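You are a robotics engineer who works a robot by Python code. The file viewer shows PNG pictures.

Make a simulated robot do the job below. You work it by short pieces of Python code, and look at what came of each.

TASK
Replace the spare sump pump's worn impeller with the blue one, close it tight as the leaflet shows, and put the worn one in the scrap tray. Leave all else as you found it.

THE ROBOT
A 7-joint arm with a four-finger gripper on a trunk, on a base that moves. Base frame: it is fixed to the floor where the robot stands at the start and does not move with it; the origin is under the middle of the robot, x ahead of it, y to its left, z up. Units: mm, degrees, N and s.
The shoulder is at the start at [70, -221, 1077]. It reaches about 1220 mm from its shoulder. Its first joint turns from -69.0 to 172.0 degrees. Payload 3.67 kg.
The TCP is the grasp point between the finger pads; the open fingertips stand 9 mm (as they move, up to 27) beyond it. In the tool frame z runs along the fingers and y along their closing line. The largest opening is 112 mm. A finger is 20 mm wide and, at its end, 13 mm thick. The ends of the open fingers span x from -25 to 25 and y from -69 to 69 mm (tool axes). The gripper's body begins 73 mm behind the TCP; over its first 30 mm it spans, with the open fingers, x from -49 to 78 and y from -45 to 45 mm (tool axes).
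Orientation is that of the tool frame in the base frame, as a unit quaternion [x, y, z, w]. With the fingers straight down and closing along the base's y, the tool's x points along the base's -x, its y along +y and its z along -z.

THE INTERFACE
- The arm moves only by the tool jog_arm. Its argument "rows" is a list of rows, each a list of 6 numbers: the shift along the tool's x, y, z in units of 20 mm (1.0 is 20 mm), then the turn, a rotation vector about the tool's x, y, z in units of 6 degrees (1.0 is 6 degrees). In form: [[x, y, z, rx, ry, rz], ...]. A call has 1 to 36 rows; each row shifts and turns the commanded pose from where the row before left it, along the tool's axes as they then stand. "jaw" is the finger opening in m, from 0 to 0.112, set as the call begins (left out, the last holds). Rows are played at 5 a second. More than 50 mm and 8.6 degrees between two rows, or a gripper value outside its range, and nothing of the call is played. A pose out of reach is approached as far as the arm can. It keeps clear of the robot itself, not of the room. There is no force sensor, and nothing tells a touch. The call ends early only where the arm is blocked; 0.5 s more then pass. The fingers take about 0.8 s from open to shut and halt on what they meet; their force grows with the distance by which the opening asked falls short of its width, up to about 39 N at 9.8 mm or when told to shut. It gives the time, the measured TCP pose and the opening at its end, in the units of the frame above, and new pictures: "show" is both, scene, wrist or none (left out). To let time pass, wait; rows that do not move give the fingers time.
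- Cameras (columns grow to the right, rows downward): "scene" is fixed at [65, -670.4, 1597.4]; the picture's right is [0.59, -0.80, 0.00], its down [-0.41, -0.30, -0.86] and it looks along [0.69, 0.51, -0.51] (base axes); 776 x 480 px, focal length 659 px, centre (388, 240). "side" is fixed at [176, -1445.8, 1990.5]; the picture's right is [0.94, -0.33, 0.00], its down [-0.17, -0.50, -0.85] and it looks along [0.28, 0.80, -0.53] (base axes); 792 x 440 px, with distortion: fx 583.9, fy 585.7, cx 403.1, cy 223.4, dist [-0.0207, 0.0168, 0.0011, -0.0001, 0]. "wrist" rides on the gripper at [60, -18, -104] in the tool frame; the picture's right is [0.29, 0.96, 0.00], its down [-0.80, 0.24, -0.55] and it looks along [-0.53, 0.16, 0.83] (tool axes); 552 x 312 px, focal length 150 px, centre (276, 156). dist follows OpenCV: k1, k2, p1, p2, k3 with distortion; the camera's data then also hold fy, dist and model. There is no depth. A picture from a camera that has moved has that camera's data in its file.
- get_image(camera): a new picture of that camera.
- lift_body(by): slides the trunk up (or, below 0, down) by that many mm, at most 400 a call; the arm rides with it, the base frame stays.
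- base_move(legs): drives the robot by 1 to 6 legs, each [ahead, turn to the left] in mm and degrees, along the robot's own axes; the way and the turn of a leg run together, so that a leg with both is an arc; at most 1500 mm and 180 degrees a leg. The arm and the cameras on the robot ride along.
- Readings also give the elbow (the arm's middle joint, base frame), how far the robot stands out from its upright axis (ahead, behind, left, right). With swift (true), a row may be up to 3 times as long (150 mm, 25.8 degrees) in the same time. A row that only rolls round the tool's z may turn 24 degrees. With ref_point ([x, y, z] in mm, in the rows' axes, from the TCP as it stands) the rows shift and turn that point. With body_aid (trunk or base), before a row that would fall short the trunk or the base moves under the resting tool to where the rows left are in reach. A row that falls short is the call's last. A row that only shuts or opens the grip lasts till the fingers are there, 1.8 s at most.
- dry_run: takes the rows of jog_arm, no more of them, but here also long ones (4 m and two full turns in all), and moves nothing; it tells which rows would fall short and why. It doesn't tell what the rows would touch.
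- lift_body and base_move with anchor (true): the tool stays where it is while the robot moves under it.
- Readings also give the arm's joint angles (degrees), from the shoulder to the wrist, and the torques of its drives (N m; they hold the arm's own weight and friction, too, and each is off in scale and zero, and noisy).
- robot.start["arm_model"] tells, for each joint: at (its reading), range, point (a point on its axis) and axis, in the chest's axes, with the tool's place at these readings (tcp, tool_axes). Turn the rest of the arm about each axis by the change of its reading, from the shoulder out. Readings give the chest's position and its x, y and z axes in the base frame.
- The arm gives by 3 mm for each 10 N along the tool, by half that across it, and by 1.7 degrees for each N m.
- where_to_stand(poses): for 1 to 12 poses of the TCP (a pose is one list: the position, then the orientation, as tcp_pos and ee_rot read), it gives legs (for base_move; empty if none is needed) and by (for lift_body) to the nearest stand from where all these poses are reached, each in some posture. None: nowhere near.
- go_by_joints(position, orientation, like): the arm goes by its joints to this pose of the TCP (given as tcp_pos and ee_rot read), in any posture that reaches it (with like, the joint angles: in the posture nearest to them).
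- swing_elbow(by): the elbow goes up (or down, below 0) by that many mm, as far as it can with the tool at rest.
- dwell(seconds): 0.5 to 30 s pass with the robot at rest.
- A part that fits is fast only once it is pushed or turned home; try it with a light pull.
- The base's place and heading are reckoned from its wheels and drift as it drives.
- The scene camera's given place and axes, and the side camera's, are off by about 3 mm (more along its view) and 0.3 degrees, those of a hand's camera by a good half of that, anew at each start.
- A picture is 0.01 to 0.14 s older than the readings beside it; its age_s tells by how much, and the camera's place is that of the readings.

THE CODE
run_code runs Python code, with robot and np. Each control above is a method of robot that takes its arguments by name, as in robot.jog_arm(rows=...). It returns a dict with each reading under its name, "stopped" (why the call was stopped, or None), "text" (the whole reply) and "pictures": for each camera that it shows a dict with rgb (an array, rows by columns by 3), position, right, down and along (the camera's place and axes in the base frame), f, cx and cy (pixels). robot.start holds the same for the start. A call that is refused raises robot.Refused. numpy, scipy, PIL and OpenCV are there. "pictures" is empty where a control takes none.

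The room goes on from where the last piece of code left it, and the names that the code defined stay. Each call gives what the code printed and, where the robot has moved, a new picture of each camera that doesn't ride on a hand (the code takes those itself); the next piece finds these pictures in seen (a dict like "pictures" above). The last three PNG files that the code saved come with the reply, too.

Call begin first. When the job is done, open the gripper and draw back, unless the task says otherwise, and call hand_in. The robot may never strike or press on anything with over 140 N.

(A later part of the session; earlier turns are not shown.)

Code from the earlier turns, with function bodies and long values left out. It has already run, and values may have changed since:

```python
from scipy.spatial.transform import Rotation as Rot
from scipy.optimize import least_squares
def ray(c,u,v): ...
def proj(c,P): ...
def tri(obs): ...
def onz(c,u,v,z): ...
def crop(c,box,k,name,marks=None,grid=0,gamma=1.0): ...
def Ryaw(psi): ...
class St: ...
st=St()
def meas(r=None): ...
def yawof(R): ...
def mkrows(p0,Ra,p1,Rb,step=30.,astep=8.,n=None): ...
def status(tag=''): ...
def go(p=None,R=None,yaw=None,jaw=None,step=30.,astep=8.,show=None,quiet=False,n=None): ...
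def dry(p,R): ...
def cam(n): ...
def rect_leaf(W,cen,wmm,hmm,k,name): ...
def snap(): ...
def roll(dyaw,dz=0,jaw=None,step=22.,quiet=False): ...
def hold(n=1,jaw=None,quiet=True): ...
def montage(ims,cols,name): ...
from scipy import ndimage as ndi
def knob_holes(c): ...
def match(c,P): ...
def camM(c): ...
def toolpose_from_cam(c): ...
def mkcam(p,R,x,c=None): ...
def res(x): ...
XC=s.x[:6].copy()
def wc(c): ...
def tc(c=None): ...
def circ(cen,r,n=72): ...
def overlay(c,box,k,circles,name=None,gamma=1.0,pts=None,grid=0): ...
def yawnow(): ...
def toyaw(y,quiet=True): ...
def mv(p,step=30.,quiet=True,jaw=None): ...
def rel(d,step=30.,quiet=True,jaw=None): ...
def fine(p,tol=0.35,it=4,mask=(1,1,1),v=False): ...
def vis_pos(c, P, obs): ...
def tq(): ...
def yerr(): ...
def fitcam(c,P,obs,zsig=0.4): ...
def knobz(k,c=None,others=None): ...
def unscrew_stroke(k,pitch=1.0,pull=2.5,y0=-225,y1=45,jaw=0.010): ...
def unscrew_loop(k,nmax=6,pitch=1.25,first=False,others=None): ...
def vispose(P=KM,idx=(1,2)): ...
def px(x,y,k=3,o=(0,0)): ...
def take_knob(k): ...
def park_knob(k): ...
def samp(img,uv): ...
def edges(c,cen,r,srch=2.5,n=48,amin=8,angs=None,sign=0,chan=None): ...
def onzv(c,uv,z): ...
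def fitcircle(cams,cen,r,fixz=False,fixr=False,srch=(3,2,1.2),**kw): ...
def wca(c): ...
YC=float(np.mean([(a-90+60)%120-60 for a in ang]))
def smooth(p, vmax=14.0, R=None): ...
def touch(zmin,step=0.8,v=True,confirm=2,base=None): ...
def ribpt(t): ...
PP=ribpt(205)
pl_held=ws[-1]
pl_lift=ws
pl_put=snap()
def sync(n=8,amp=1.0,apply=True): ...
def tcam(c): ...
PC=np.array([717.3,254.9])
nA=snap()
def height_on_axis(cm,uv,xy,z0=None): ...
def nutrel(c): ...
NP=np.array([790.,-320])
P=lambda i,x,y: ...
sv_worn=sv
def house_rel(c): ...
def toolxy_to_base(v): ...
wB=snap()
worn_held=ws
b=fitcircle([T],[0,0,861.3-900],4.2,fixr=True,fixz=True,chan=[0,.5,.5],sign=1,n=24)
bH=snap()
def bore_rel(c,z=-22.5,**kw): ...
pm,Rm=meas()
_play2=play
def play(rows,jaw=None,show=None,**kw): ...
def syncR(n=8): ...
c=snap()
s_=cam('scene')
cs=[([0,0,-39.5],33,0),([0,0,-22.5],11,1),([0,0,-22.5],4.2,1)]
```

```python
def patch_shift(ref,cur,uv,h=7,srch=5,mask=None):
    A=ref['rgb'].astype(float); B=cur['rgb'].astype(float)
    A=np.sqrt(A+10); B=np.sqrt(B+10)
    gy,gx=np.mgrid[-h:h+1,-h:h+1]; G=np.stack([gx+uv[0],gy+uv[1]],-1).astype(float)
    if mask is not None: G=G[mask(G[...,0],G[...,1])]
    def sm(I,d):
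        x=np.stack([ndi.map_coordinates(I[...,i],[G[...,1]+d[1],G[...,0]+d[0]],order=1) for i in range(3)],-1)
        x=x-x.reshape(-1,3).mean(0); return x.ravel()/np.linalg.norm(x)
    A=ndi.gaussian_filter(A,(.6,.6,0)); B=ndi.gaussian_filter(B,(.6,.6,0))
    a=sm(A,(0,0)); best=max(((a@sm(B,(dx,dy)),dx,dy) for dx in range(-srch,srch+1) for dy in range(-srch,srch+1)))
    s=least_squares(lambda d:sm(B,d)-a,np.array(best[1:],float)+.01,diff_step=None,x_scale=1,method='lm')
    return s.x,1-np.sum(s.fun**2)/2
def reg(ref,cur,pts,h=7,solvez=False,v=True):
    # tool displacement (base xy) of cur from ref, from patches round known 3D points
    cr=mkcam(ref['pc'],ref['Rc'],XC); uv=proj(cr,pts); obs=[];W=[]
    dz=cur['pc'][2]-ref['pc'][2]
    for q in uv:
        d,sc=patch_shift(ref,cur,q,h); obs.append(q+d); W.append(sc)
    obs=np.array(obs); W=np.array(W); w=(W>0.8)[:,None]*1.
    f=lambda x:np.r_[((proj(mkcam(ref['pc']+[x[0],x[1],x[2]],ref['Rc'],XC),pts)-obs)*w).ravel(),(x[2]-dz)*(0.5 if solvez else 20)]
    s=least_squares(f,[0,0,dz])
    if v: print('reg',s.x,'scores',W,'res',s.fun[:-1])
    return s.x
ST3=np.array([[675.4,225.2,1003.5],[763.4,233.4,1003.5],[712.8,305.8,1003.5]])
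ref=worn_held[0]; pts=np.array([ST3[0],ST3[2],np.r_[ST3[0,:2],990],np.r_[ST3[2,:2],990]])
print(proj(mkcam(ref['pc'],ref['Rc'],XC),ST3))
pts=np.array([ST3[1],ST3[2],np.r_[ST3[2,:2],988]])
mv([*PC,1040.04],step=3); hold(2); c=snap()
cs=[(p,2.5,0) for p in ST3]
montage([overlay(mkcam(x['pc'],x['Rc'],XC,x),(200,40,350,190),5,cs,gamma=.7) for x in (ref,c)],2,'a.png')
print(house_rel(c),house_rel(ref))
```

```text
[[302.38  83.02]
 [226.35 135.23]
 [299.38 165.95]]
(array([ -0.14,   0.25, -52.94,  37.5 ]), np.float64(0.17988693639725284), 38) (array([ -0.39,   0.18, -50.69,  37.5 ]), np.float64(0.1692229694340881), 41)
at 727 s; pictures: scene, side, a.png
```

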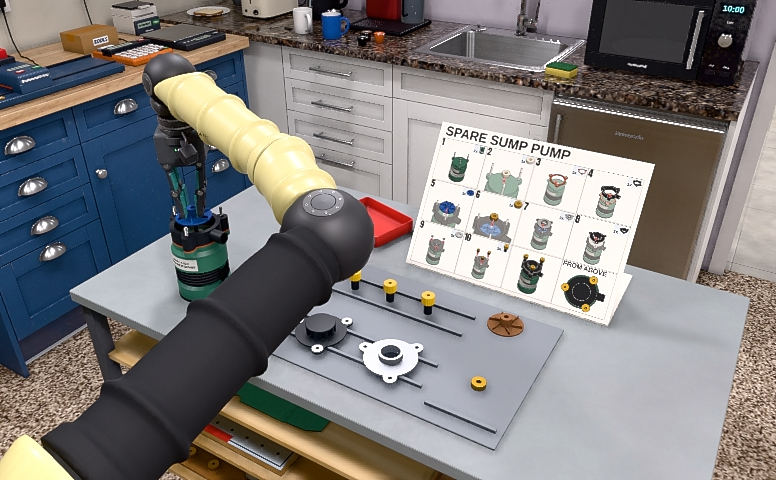

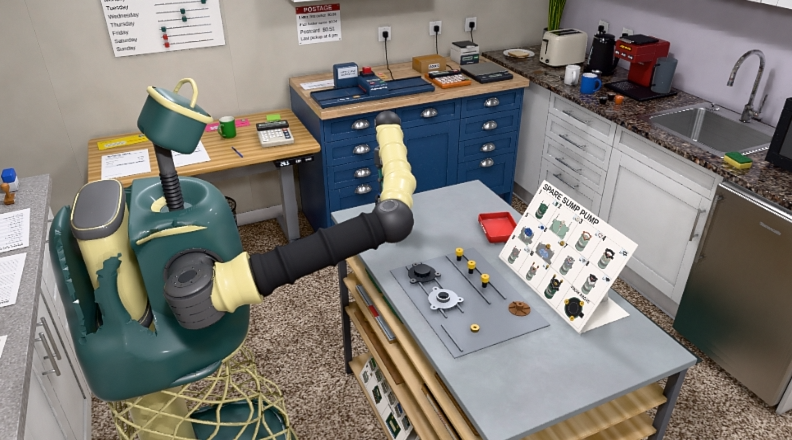

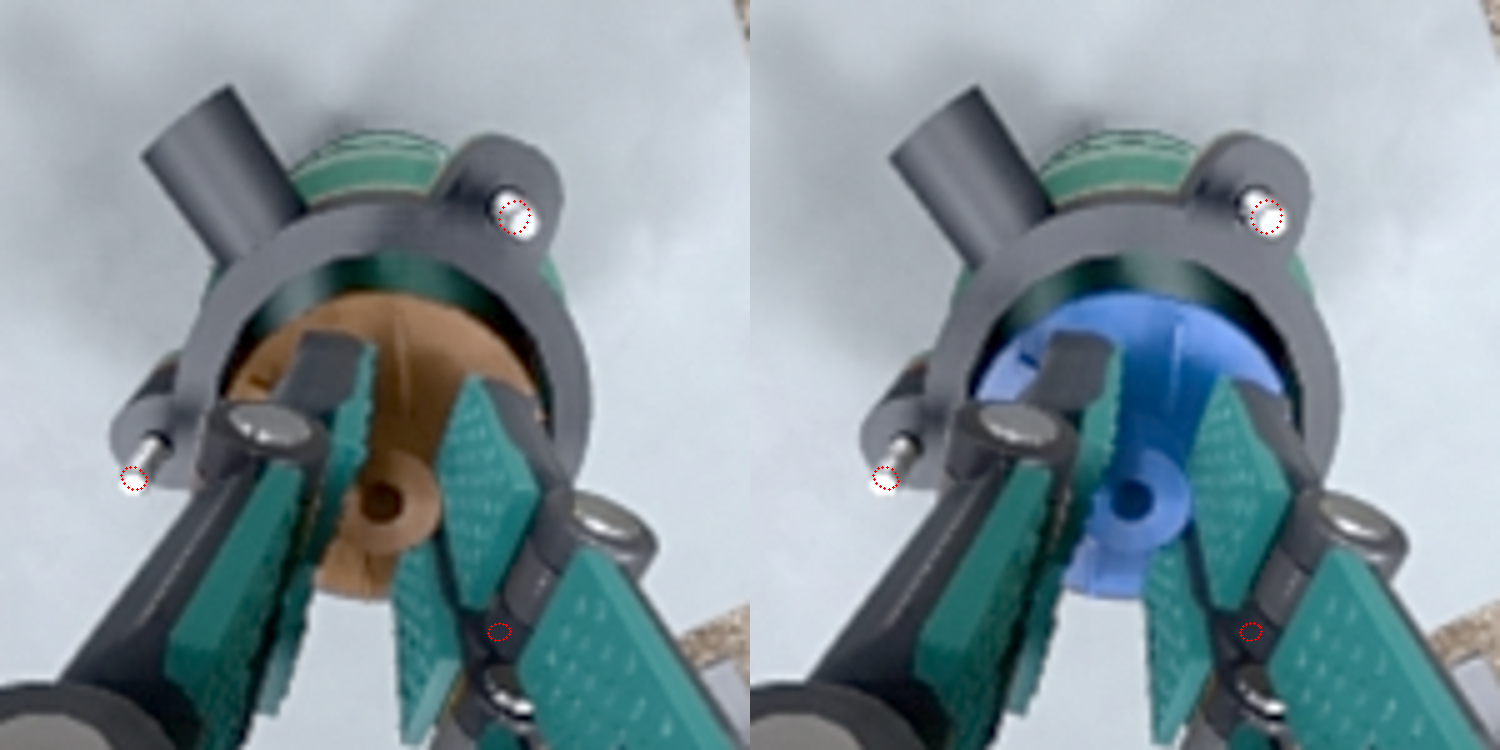

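```python
pts=np.array([ST3[0]-[0,0,4],ST3[1]-[0,0,4]])
d=reg(ref,c,pts,h=8,solvez=True)
if np.abs(d[:2]).max()>0.25: rel([-d[0],-d[1],0]); hold(2); c=snap(); d=reg(ref,c,pts,h=8,solvez=True)
ok=touch(1027,step=1.0,base=0); status()
if not ok:
    ok=touch(1011,step=2.0,base=0); ok=ok or touch(1003,step=0.8,base=0); status()
c=snap(); s_=cam('scene')
montage([crop(s_,(155,170,255,270),5,None,gamma=.6),crop(c,(230,80,330,180),5,None,gamma=.6),crop(wB,(230,80,330,180),5,None,gamma=.6)],3,'a.png')
```

```text
reg [-0.11  0.06  0.15] scores [0.98 0.99] res [ 0.15  0.14 -0.18 -0.15]
1039.0:+0.4 1038.0:+1.0 1037.0:-1.0 1036.0:+0.2F 1035.0:-0.2 1034.0:-0.8 1033.0:+0.9 1032.0:-0.6 1031.0:+0.6F 1030.0:+0.7 1029.0:+0.1 1028.0:+1.0F 1027.0:-0.5
 t=733.2 p [ 717.8  255.5 1026.5] err [ 0.52  0.55 -0.55] yaw 44.7 rerr [ 0.17  0.19 -0.33] w 18.8 j7 -146.9 stop None
1025.0:+0.1 1023.0:+0.1 1021.0:+0.3 1019.0:+0.9 1017.0:+0.4 1015.0:+0.7 1013.0:-0.2 1011.0:+0.5
1010.2:-0.3 1009.4:+0.4F 1008.6:+0.4 1007.8:+0.1 1007.0:+0.9F 1006.2:+1.6F
 t=740.2 p [ 717.4  254.4 1007.9] err [ 0.12 -0.55  1.65] yaw 44.7 rerr [ 0.17  0.19 -0.33] w 18.8 j7 -146.6 stop None
at 740 s; pictures: scene, side, a.png
```

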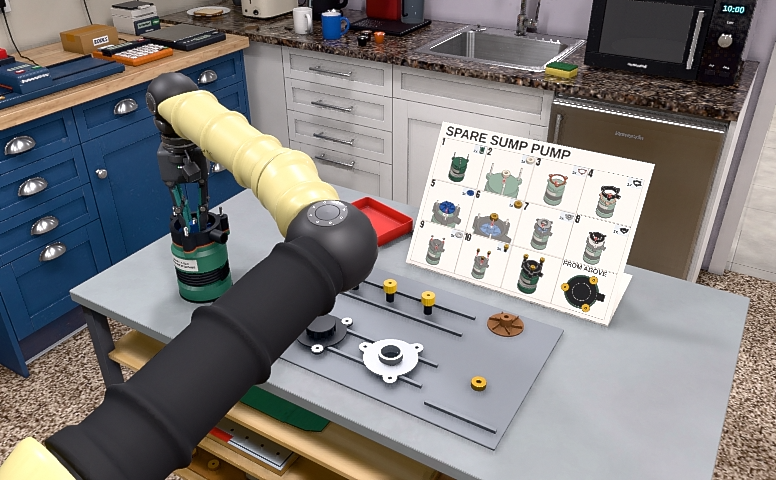

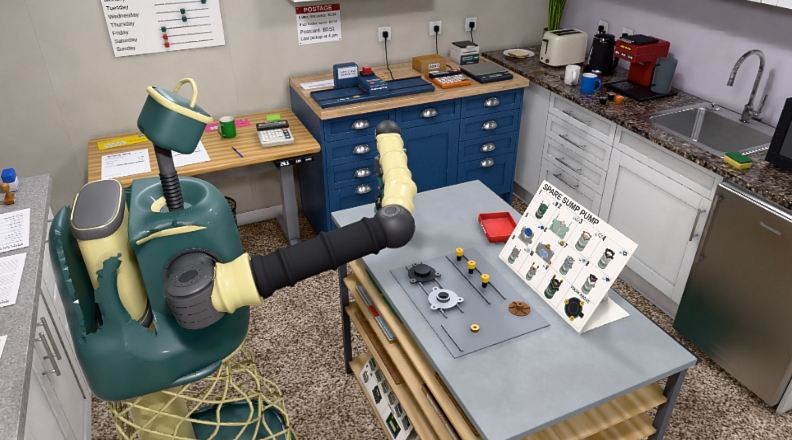

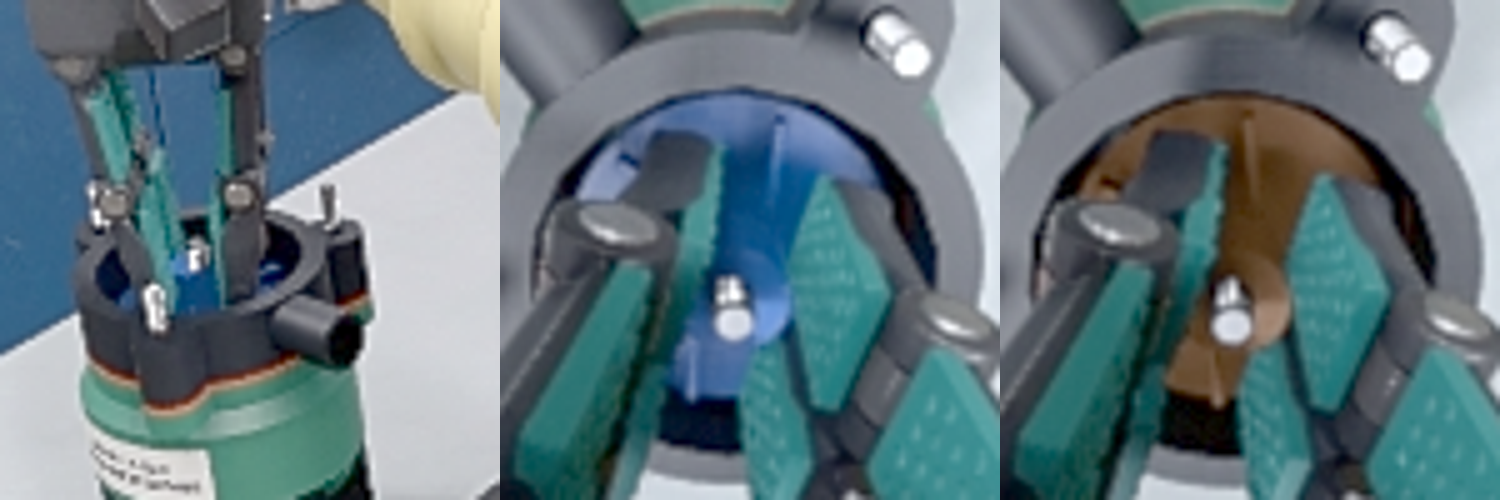

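```python
rel([0,0,-1.5]); hold(1); status('press'); rel([0,0,2.6]); hold(3,jaw=0.017); hold(4,jaw=0.025)
rel([0,0,25],step=3); hold(4,jaw=0.112); mv([*PC,1025])
sv=[]
for y in (YC,YC-60,YC-120):
    toyaw(y); hold(1); sv.append(snap())
sv=sv[::-1]; sv_blue=sv
for nm,S,ch in (('worn',sv_worn,[1,0,-1]),('blue',sv_blue,[-1,0,1])):
    cams=[wca(c) for c in S]
    print(nm,'housing',fitcircle(cams,np.r_[PC,987],37.5,amin=4)[0],'disc',fitcircle(cams,np.r_[PC,967.5],33,fixr=True,chan=ch,sign=-1,amin=5)[0])
cs=[(np.r_[PC,984.5],11,0),(np.r_[PC,967.5],33,1),(np.r_[PC,994.5],3.5,2)]
montage([overlay(wca(c),(225,65,335,175),4,cs,gamma=.7) for c in sv_worn+sv_blue],3,'a.png')
```

```text
press t=740.8 p [ 717.3  254.4 1007.9] err [ 0.02 -0.55  3.15] yaw 44.7 rerr [ 0.11  0.04 -0.33] w 18.8 j7 -146.6 stop None
worn housing [716.97 255.66 986.43  37.52] disc [717.37 255.41 970.19  33.61]
blue housing [717.92 254.48 985.95  37.64] disc [717.87 254.84 969.67  33.6 ]
at 752 s; pictures: scene, side, a.png
```

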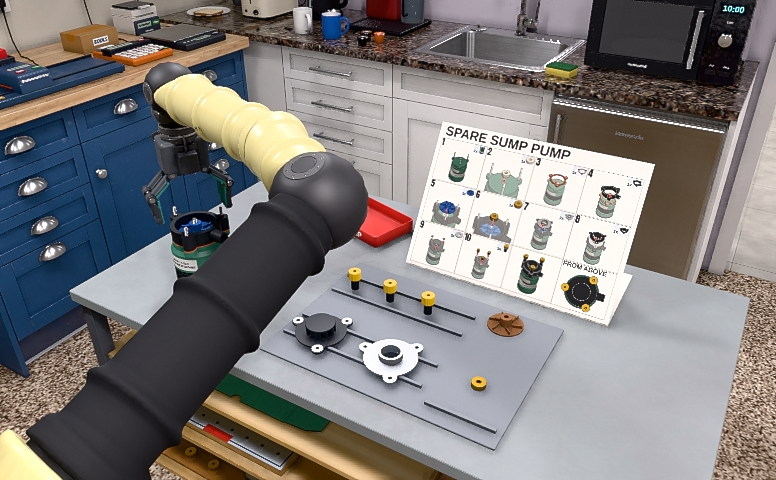

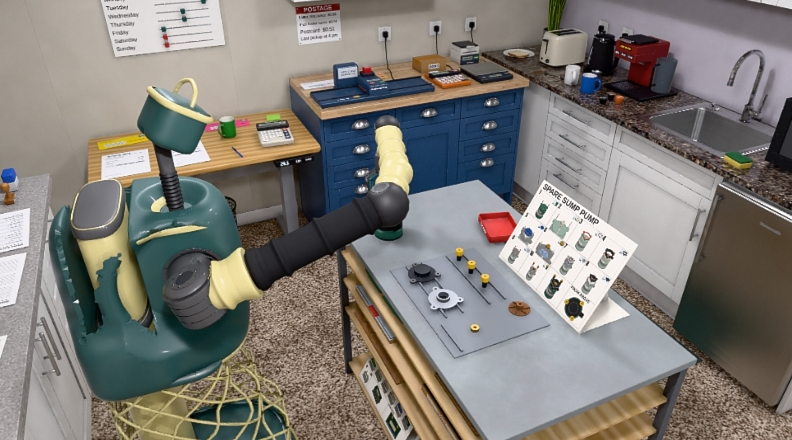

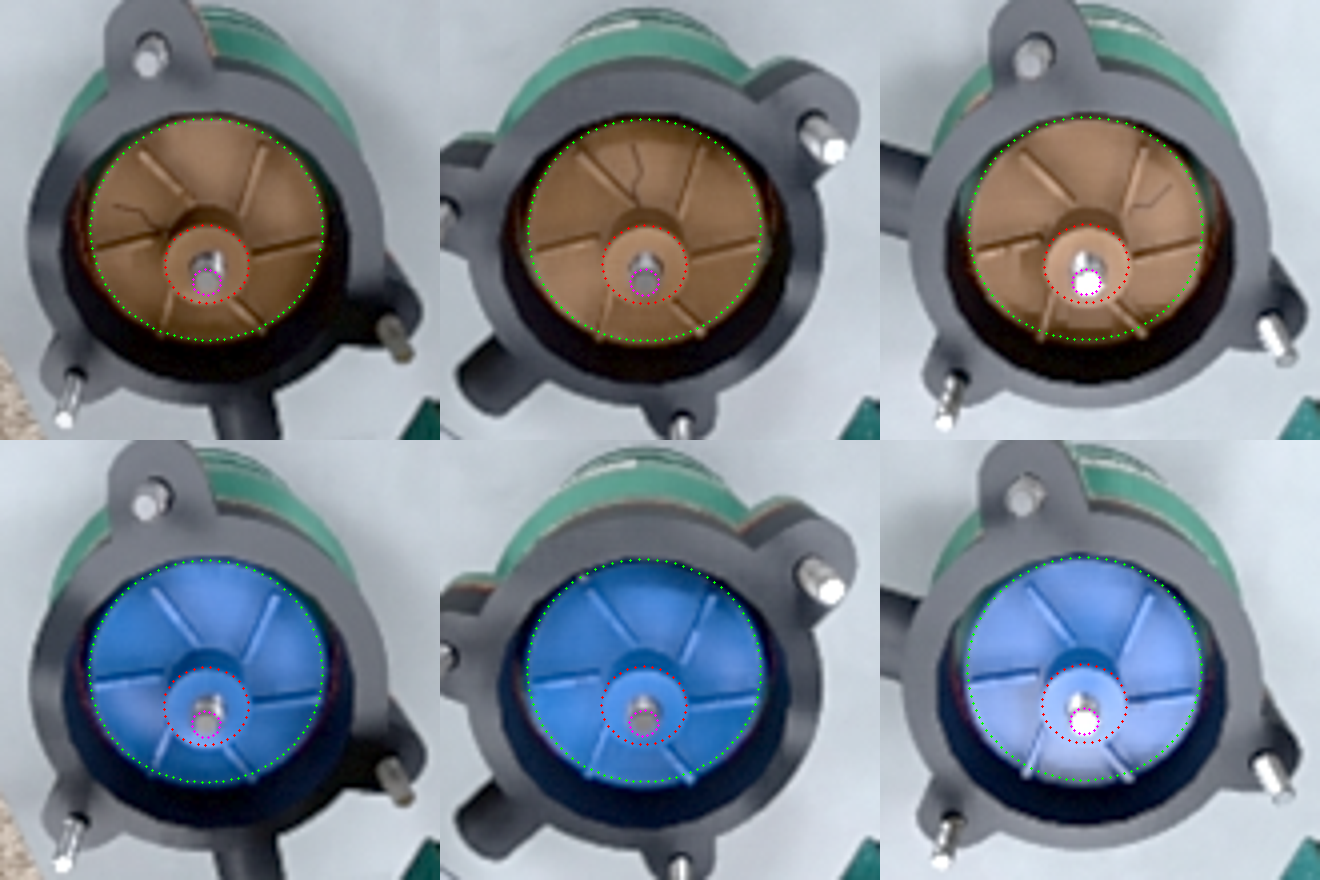

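```python
mv([*PC,1070]); toyaw(-30); mv([790,-200,1030],jaw=0.040); mv([*NP,915]); sync(); mv([*NP,890],step=8); hold(2); c=snap()
T=tcam(c); b=fitcircle([T],[0,0,853-890],12.4,fixr=True,fixz=True,chan=[1,0,-1],sign=-1,angs=np.arange(-80,81,8)); print(b)
rel(toolxy_to_base(b[0])*0.9); mv([st.p[0],st.p[1],875.5],step=4); hold(1); status(); bA=snap()
hold(6,jaw=0.010); status('grip'); rel([0,0,25],step=5); bH=snap()
print('in hand',fitcircle([tcam(bH)],[0,0,-22.5],12.4,fixr=True,fixz=True,chan=[1,0,-1],sign=-1,angs=np.arange(-40,81,6)))
smooth([790,-200,1060],vmax=30); smooth([*PC,1065],vmax=35); toyaw(45); sync(); mv([*PC,1040.04],step=6); hold(2); c=snap()
d=reg(worn_held[0],c,pts,h=8,solvez=True)
cs=[([0,0,-22.5],12.4,0),([0,0,-22.5],3.6,1)]
montage([overlay(tcam(x),(230,80,330,180),5,cs,gamma=.7) for x in (bA,bH,c)],3,'a.png')
```

```text
sync [ 0.59  1.24 -0.28] +- [0.27 0.22 0.22] rot [ 0.16 -0.28  0.19]
(array([ -0.49,   1.72, -37.  ,  12.4 ]), np.float64(0.08023657909406268), 23)
 t=766.9 p [ 789.8 -318.3  874.9] err [-0.56  0.11 -0.58] yaw -29.8 rerr [ 0.16 -0.28  0.2 ] w 39.8 j7 -107.7 stop None
grip t=768.5 p [ 788.4 -318.9  876.1] err [-1.96 -0.49  0.62] yaw -29.8 rerr [ 0.19 -0.17  0.2 ] w 22.1 j7 -107.7 stop None
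in hand (array([ -1.86,  -0.64, -22.5 ,  12.4 ]), np.float64(0.08576992367833647), 22)
sync [-0.45  0.2   0.29] +- [0.14 0.2  0.16] rot [ 0.15  0.19 -0.33]
reg [0.13 0.19 0.27] scores [0.98 0.93] res [ 0.08 -0.03 -0.1   0.07]
at 784 s; pictures: scene, side, a.png
```

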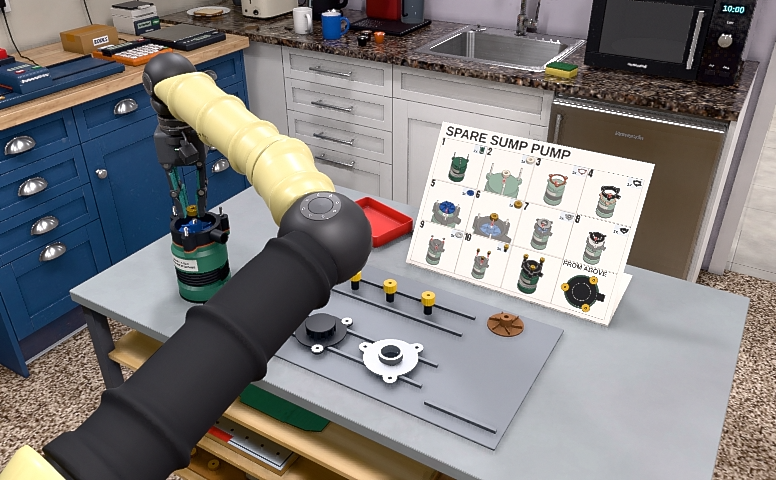

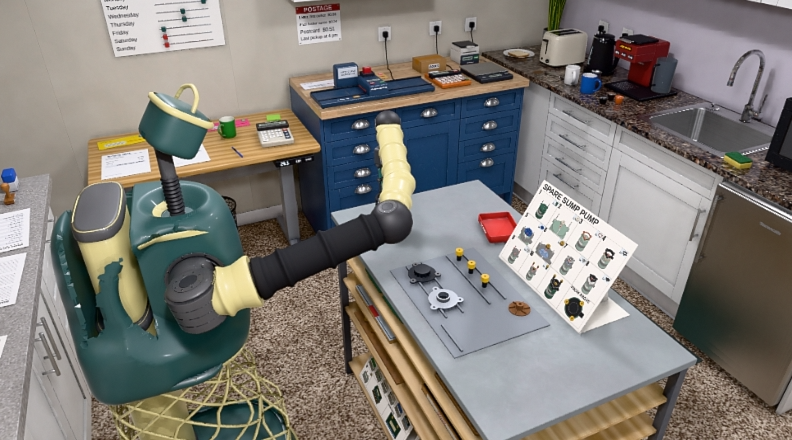

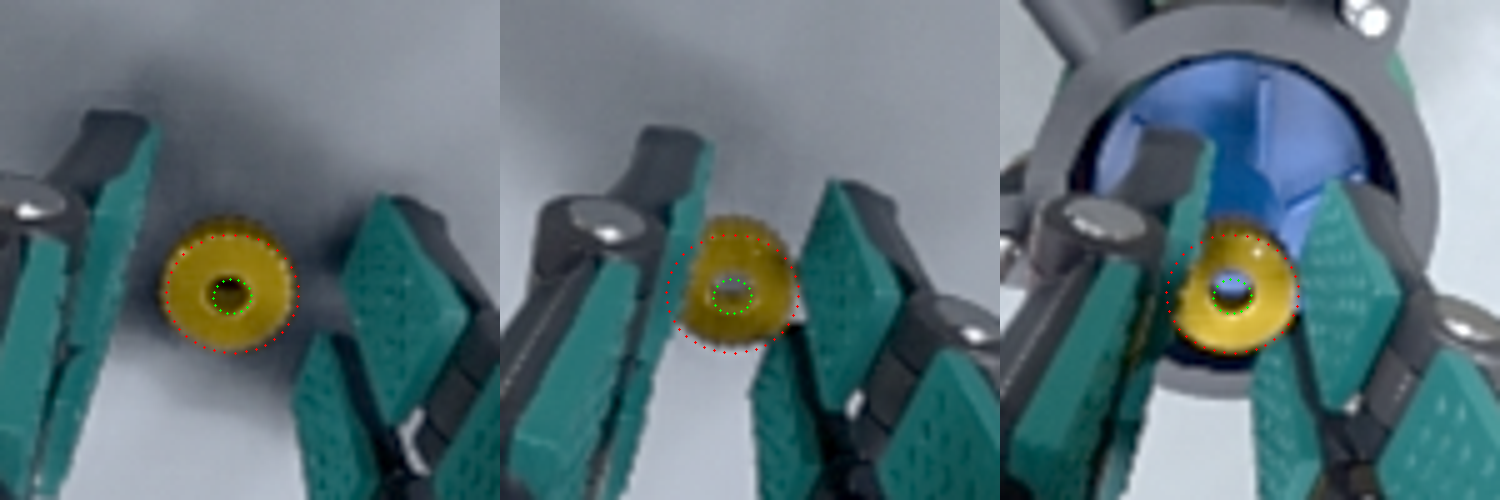

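```python
rel([-d[0],-d[1],-7],step=3); hold(1)
ok=touch(1016,step=0.8,base=0); status()
c=snap(); s_=cam('scene')
montage([crop(s_,(155,170,255,270),5,None,gamma=.6),overlay(tcam(c),(230,80,330,180),5,cs,gamma=.7)],2,'a.png')
```

```text
1032.3:-0.4 1031.5:+0.0 1030.7:-0.3 1029.9:+0.5F 1029.1:+1.0 1028.3:-0.5 1027.5:+0.3F 1026.7:-0.9 1025.9:-0.2F 1025.1:-0.4 1024.3:+0.4F 1023.5:+1.2F
 t=790.3 p [ 717.   255.5 1024.7] err [-0.21  0.81  1.24] yaw 44.7 rerr [ 0.17  0.19 -0.33] w 22.1 j7 -147.1 stop None
at 790 s; pictures: scene, side, a.png
```

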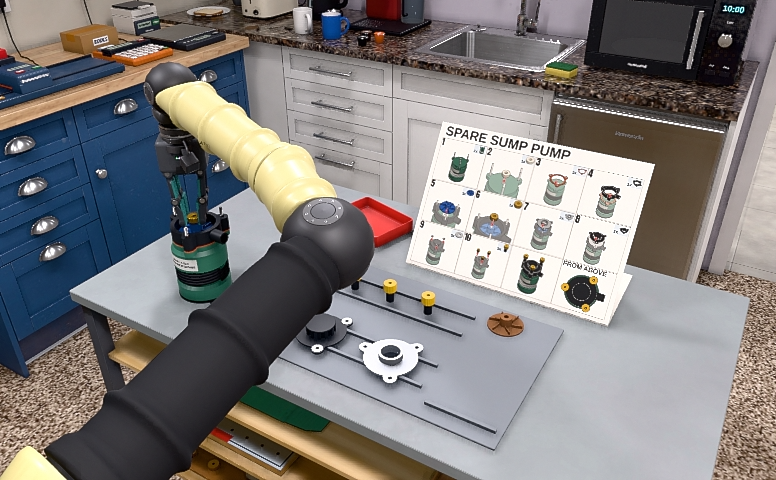

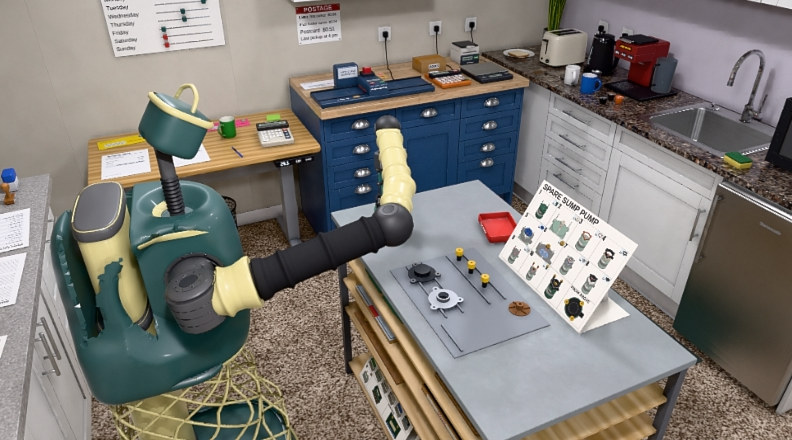

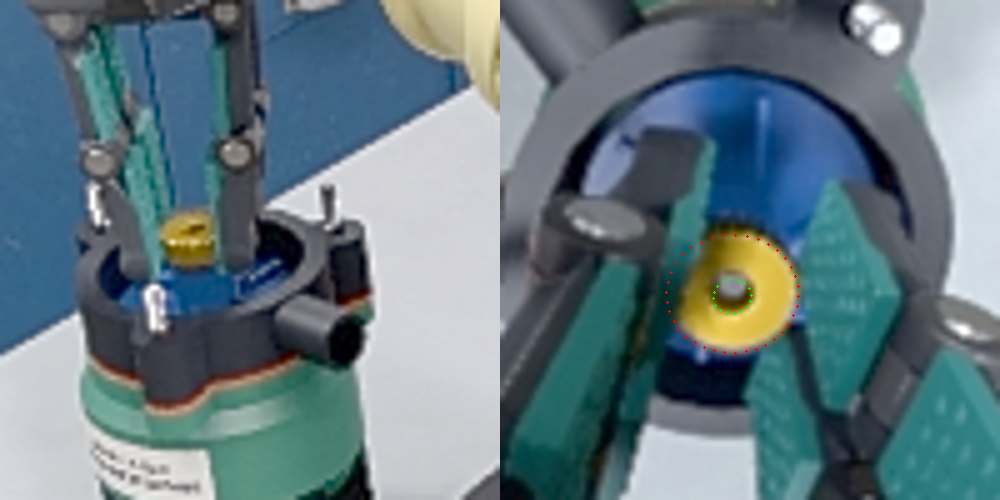

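```python
scr={}
def screw_part(k,deg,pitch,step=15,v=True):
    roll(-deg,dz=-pitch*deg/360,step=step,quiet=True); scr[k]=scr.get(k,0)+deg
    t=tq(); e=meas()[0]-st.p
    if v: print('  screwed',scr[k],'yaw %.0f yerr %.2f'%(yawnow(),yerr()),'tq7 %.2f'%t[6],'e',e,'w',st.r['gripper_width'])
    return yerr(),t[6]
def pulltest(d=3.5):
    hold(1); a=meas()[0]; rel([0,0,d]); hold(1); b=meas()[0]; rel([0,0,-d]); print('  pull: rose',b-a); return (b-a)[2]<0.9
for i in range(3): screw_part('n',90,1.25)
held=pulltest()
if held:
    hold(3,jaw=0.033); hold(1); c=snap(); print(nutrel(c))
    toyaw(45); mv([st.p[0],st.p[1],1021]); hold(4,jaw=0.010)
    for i in range(3): screw_part('n',90,1.25)
    hold(3,jaw=0.033); hold(1); c=snap(); print(nutrel(c))
crop(c,(200,55,350,190),4,'a.png',gamma=.6);
```

```text
screwed 90 yaw -45 yerr 0.08 tq7 0.15 e [-0.31  0.91  1.24] w 22.1
  screwed 180 yaw -135 yerr 0.03 tq7 0.05 e [0.69 0.51 1.34] w 22.1
  screwed 270 yaw -225 yerr -0.03 tq7 0.18 e [0.69 0.51 1.34] w 22.1
  pull: rose [0.1 0.  0. ]
(array([  0.41,  -0.18, -36.16]), array([  1.81,   0.13, -23.32]), np.float64(15.59))
  screwed 360 yaw -45 yerr -0.18 tq7 0.19 e [0.59 0.41 0.84] w 21.7
  screwed 450 yaw -135 yerr -0.23 tq7 0.21 e [-0.21  0.21  0.94] w 21.7
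  screwed 540 yaw -225 yerr -0.13 tq7 0.15 e [-0.11  0.21  0.94] w 21.7
(array([ -0.76,   0.03, -33.66]), array([  0.71,   0.35, -22.19]), np.float64(14.38))
at 809 s; pictures: scene, side, a.png
```

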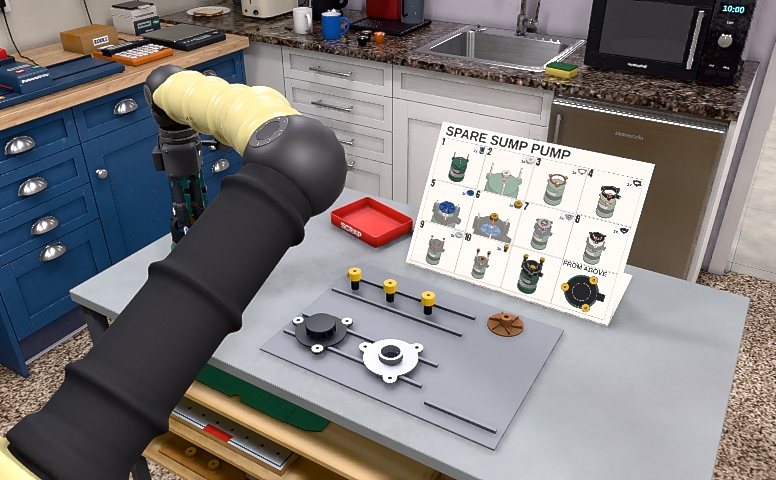

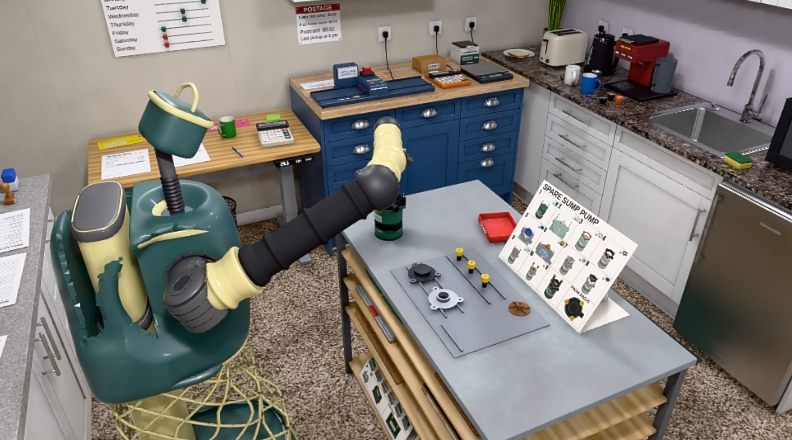

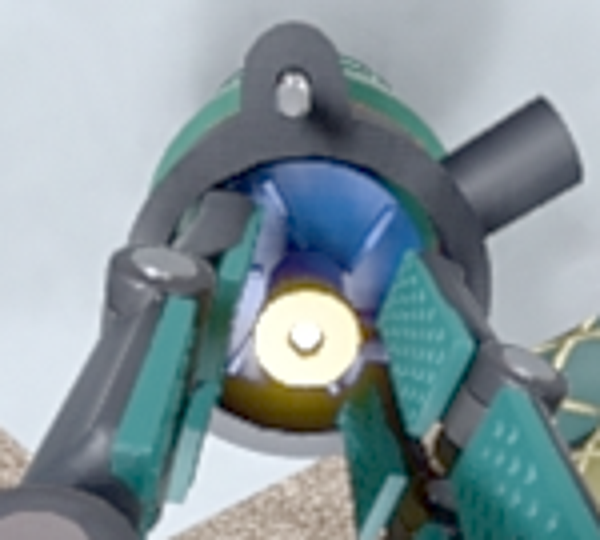

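```python
def run_down(k,xy,zgrip,pitch,jaw_open,nstrokes=5,fine_from=1170,lag=0.65,tqm=0.42):
    for s in range(nstrokes):
        toyaw(45); mv([xy[0],xy[1],zgrip(scr[k])]); hold(4,jaw=0.010); log=[]
        while yawnow()>-224:
            d=min(45 if scr[k]<fine_from else 10, yawnow()+225)
            ye,t7=screw_part(k,d,pitch,step=15 if d>20 else 5,v=False); log.append('%d:%.2f/%.2f'%(scr[k],ye,t7))
            if ye>lag or t7>tqm: print(' '.join(log)); print('torque rise'); return True
        print(' '.join(log)); hold(3,jaw=jaw_open)
        if scr[k]>1750: return False
    return False
nxy=st.p[:2].copy()
r_=run_down('n',nxy,lambda s:max(1019.2,1021-1.25*(s-270)/360),1.25,0.033)
c=snap(); status()
overlay(wca(c),(200,45,350,190),5,[(p,2.5,0) for p in ST3],'a.png',gamma=.6);
```

```text
585:-0.00/0.16 630:0.23/0.11 675:-0.00/0.07 720:0.03/0.18 765:-0.11/0.22 810:-0.03/0.24
855:0.23/0.07 900:-0.03/0.14 945:-0.00/0.08 990:0.03/0.19 1035:-0.11/0.38 1080:0.08/0.10
1125:0.23/0.27 1170:0.08/0.13 1180:0.08/0.05 1190:0.07/0.23 1200:0.11/0.09 1210:0.03/-0.03 1220:0.06/0.08 1230:0.14/0.18 1240:-0.16/0.24 1250:0.18/0.10 1260:0.03/0.18 1270:0.28/0.08 1280:-0.04/0.24 1290:0.17/0.11 1300:-0.07/-0.08 1310:0.07/0.09 1320:-0.17/0.10 1330:0.29/0.04 1340:0.09/0.37 1350:-0.03/-0.07
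1360:-0.09/0.21 1370:0.07/0.24 1380:0.06/0.25 1390:0.16/0.22 1400:0.30/0.18 1410:0.41/0.28 1420:0.29/0.27 1430:0.45/0.33 1440:0.59/0.30 1450:0.59/0.22 1460:0.73/0.33
torque rise
 t=866.2 p [ 717.8  254.1 1018.3] err [ 0.59 -0.59 -0.86] yaw -64.3 rerr [-0.04  0.16  0.73] w 21.8 j7 -38.7 stop None
at 866 s; pictures: scene, side, a.png
```

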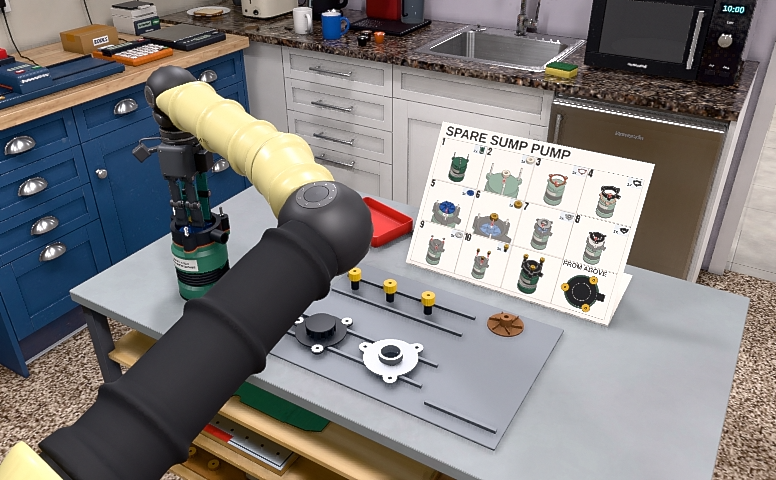

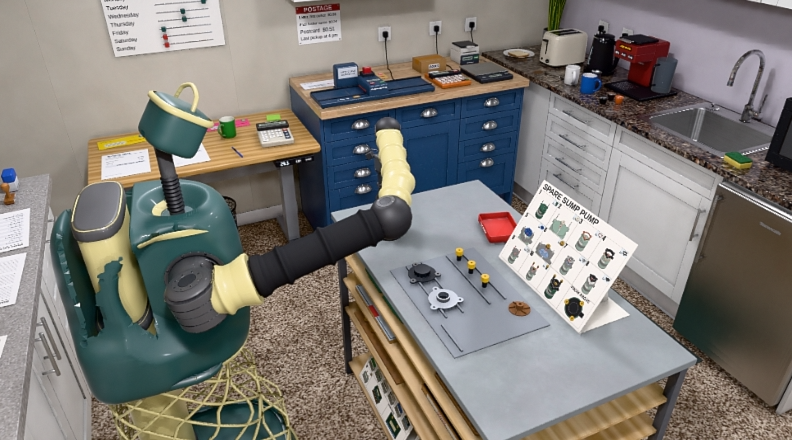

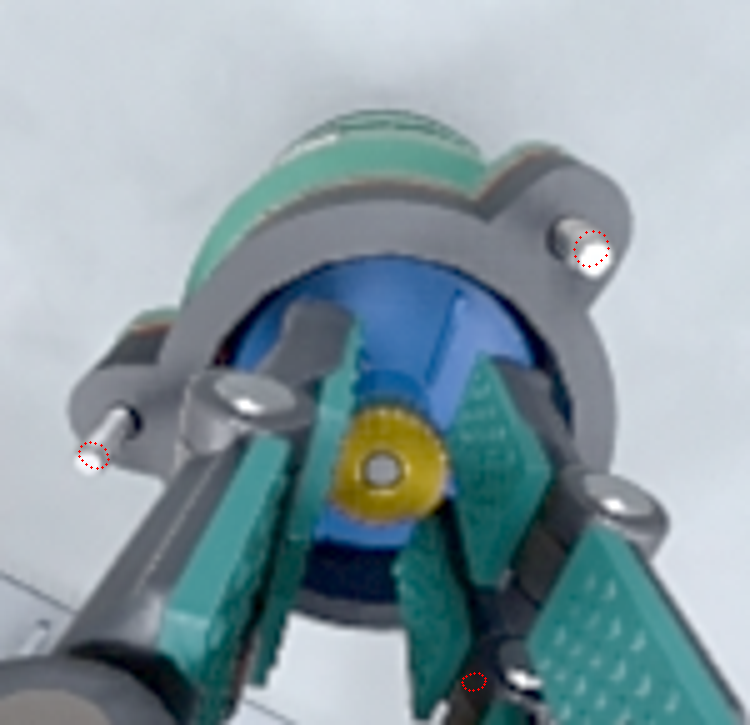

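```python
def pump_turn(s_ref,s_cur):
    # shift of the pump's label in the scene picture, px
    return patch_shift(s_ref,s_cur,(190,262),h=8,srch=4)
def snug(k,n,pitch,lag=1.15,d=5):
    s0=cam('scene'); 
    for i in range(n):
        if yawnow()-d<-235: print('end of stroke'); return False
        ye,t7=screw_part(k,d,pitch*0,step=2.5,v=False); sh,sc=pump_turn(s0,cam('scene'))
        print(scr[k],'lag %.2f tq7 %.2f'%(ye,t7),'w',st.r['gripper_width'],'label shift',sh,'%.2f'%sc)
        if ye>lag: return True
        if sc>0.9 and np.abs(sh).max()>0.5: print('pump moves'); return True
    return False
snug('n',8,1.25)
c=snap()
overlay(wca(c),(200,45,350,190),5,[(p,2.5,0) for p in ST3],'a.png',gamma=.6);
```

```text
1465 lag 0.78 tq7 0.33 w 21.8 label shift [ 0.   -0.01] 1.00
1470 lag 0.94 tq7 0.23 w 21.8 label shift [ 0. -0.] 1.00
1475 lag 0.71 tq7 0.44 w 21.8 label shift [-0.01 -0.  ] 1.00
1480 lag 0.91 tq7 0.57 w 21.8 label shift [-0.  0.] 1.00
1485 lag 0.81 tq7 0.48 w 21.8 label shift [-0.01 -0.01] 1.00
1490 lag 0.87 tq7 0.44 w 21.8 label shift [-0.01 -0.  ] 1.00
1495 lag 0.92 tq7 0.58 w 21.8 label shift [-0.01  0.  ] 1.00
1500 lag 1.03 tq7 0.38 w 21.8 label shift [-0.01 -0.01] 1.00
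at 871 s; pictures: scene, side, a.png
```

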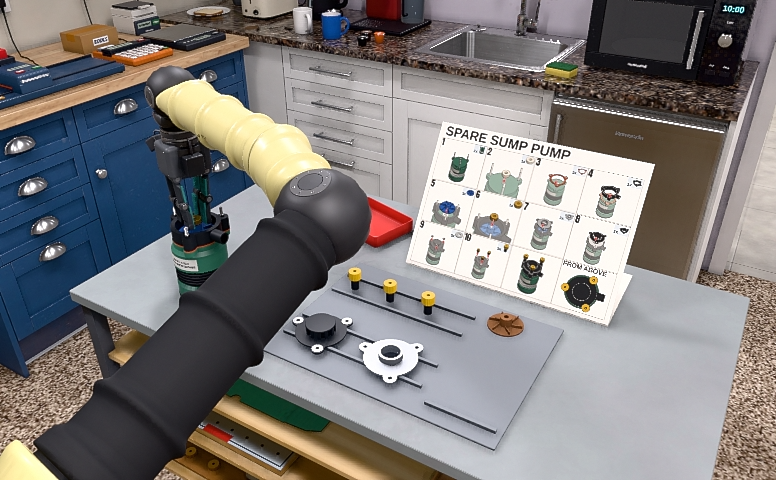

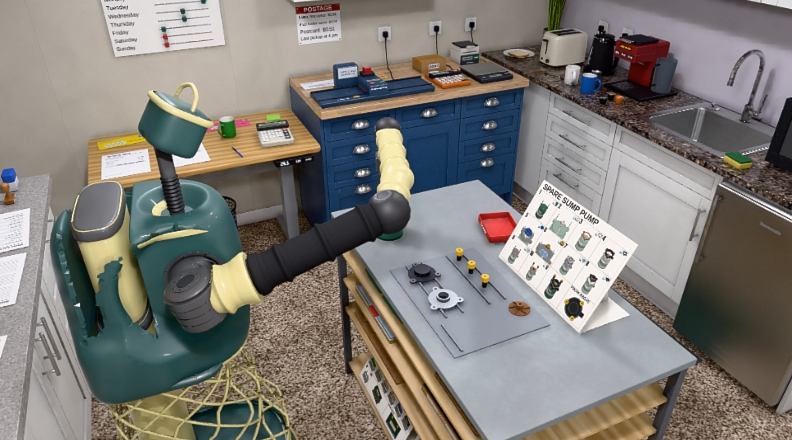

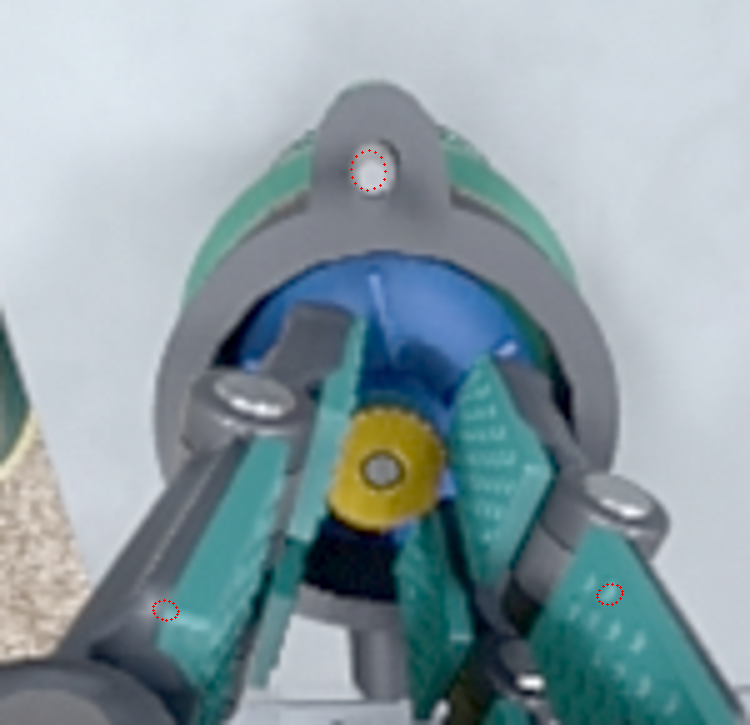

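```python
roll(0.8,quiet=True); hold(3,jaw=0.020); hold(3,jaw=0.033)
toyaw(-225); mv([*PC,1018.2]); hold(1); nZ=snap()
rel([0,0,50],step=10); toyaw(YC); smooth([*PP,1040],vmax=35); hold(1,jaw=0.054); mv([*PP,930]); sync()
mv([pl_put['pc'][0],pl_put['pc'][1],900],step=8); hold(2); c=snap()
def collar(c,z): return fitcircle([tcam(c)],[0,0,z],16.4,fixr=True,fixz=True,sign=1)[0]
print('collar at put',collar(pl_put,-18.6),'now',collar(c,-18.6-(900-884.7)), pl_put['pc'],pl_put['pm'])
montage([crop(x,(200,55,350,190),4,None,gamma=.7) for x in (nA,nZ,c)],3,'a.png')
```

```text
sync [1.91 0.06 0.03] +- [0.22 0.34 0.1 ] rot [ 0.22  0.24 -0.09]
collar at put [  0.33  -0.13 -18.6   16.4 ] now [  1.12   0.09 -33.9   16.4 ] [ 752.28 -170.68  884.66] [ 752.2 -171.   883.5]
at 892 s; pictures: scene, side, a.png
```

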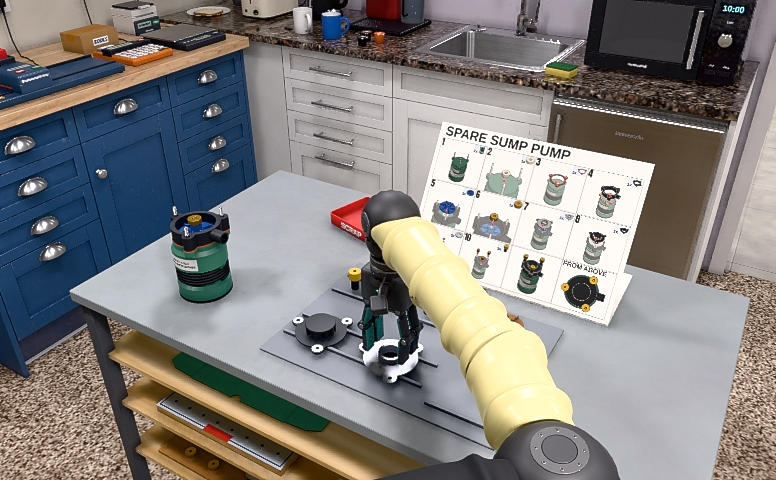

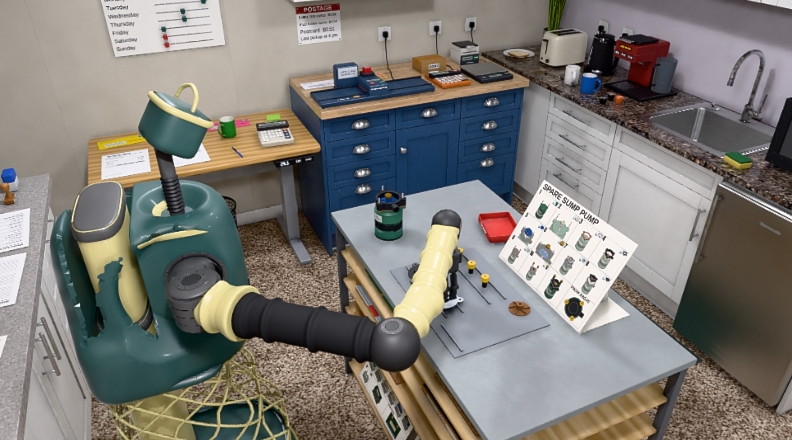

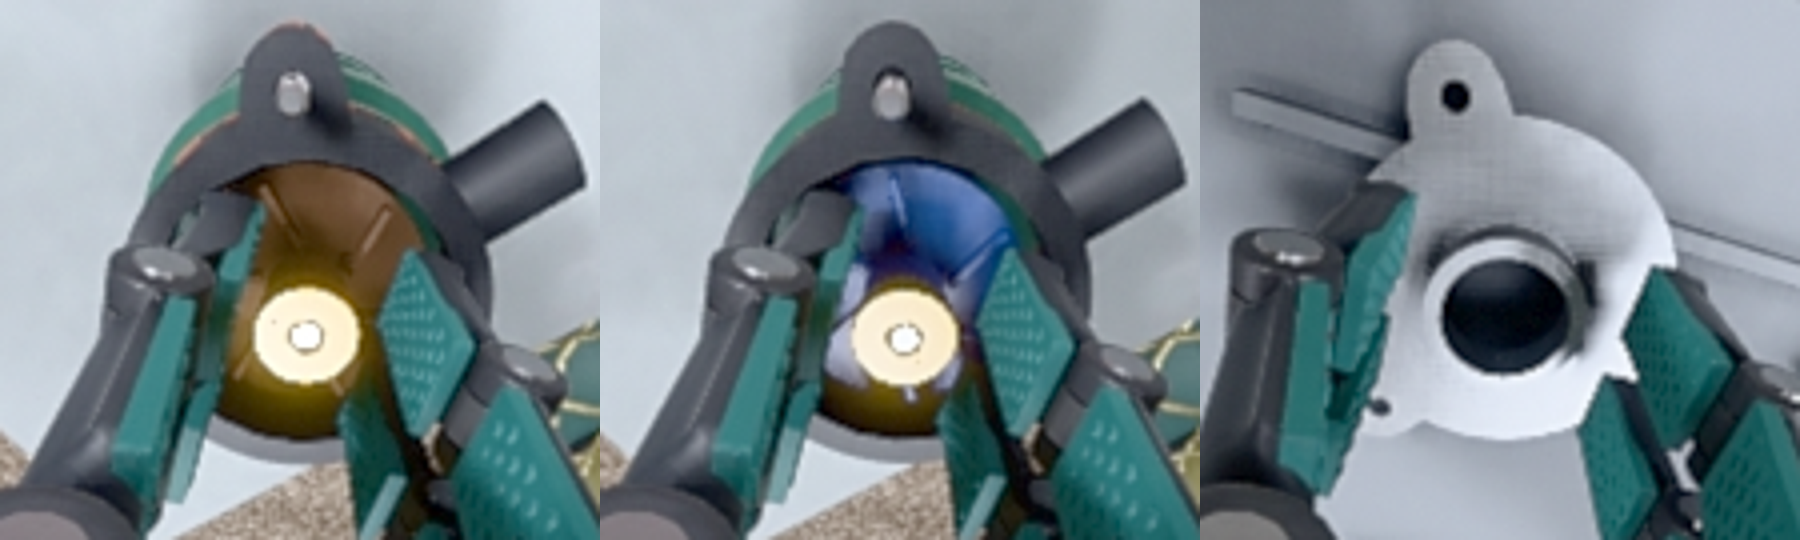

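```python
rel(toolxy_to_base([0.8,0.2])); mv([st.p[0],st.p[1],884.5],step=4); hold(1); status(); c0=snap()
hold(3,jaw=0.042); hold(4,jaw=0.030); status('grip'); rel([0,0,25],step=4); hold(1); c1=snap()
def plate_inhand(c):
    T=tcam(c)
    col=fitcircle([T],[0,0,-19.1],16.4,fixr=True,sign=1)[0]
    ear=fitcircle([T],[-44.2,-25.5,col[2]-10.8],10.6,fixz=True,angs=np.arange(135,290,6),amin=5,srch=(2,1.5,1.2))[0]
    h=fitcircle([T],[-44.2,-25.5,col[2]-10.8],3.3,fixz=True,sign=1,n=24)[0]
    return col,h,np.degrees(np.arctan2(*(h[:2]-col[:2])[::-1]))
print('ref',plate_inhand(pl_held)); print('put',plate_inhand(pl_put)); print('now',plate_inhand(c1))
smooth([*PP,1065],vmax=25); smooth([*PC,1065],vmax=30); sync(); mv([*PC,1050.3],step=5); hold(2); c=snap()
print('now',plate_inhand(c)); print([ (w['pc'],w['pm']) for w in pl_lift[2:]])
montage([crop(x,(200,45,350,190),5,None,gamma=.9) for x in (pl_held,c)],2,'a.png')
```

```text
t=894.3 p [ 751.8 -172.4  883.7] err [-1.33 -2.05 -0.79] yaw 5.3 rerr [ 0.22  0.24 -0.09] w 53.4 j7 -127.5 stop None
grip t=896.4 p [ 751.4 -172.4  883.8] err [-1.73 -2.05 -0.69] yaw 5.4 rerr [-0.12  0.11  0.02] w 37.8 j7 -127.4 stop None
ref (array([  0.32,   0.09, -19.1 ,  16.4 ]), array([-44.39, -24.93, -29.9 ,   3.39]), np.float64(-150.77671288202885))
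put (array([  0.06,  -0.2 , -18.06,  16.4 ]), array([-44.43, -24.92, -28.86,   3.42]), np.float64(-150.93797766610396))
now (array([ -0.47,  -0.14, -18.3 ,  16.4 ]), array([-44.24, -25.51, -29.1 ,   3.61]), np.float64(-149.90318957673313))
sync [-1.25 -0.64 -0.23] +- [0.12 0.22 0.16] rot [-0.12  0.11  0.02]
now (array([  0.06,  -0.  , -19.57,  16.4 ]), array([-44.07, -25.56, -30.37,   3.36]), np.float64(-149.92304597502255))
[(array([ 717.17,  254.83, 1036.26]), array([ 717.4,  255.9, 1036. ])), (array([ 717.17,  254.83, 1050.26]), array([ 716.1,  254.4, 1050.1]))]
at 911 s; pictures: scene, side, a.png
```

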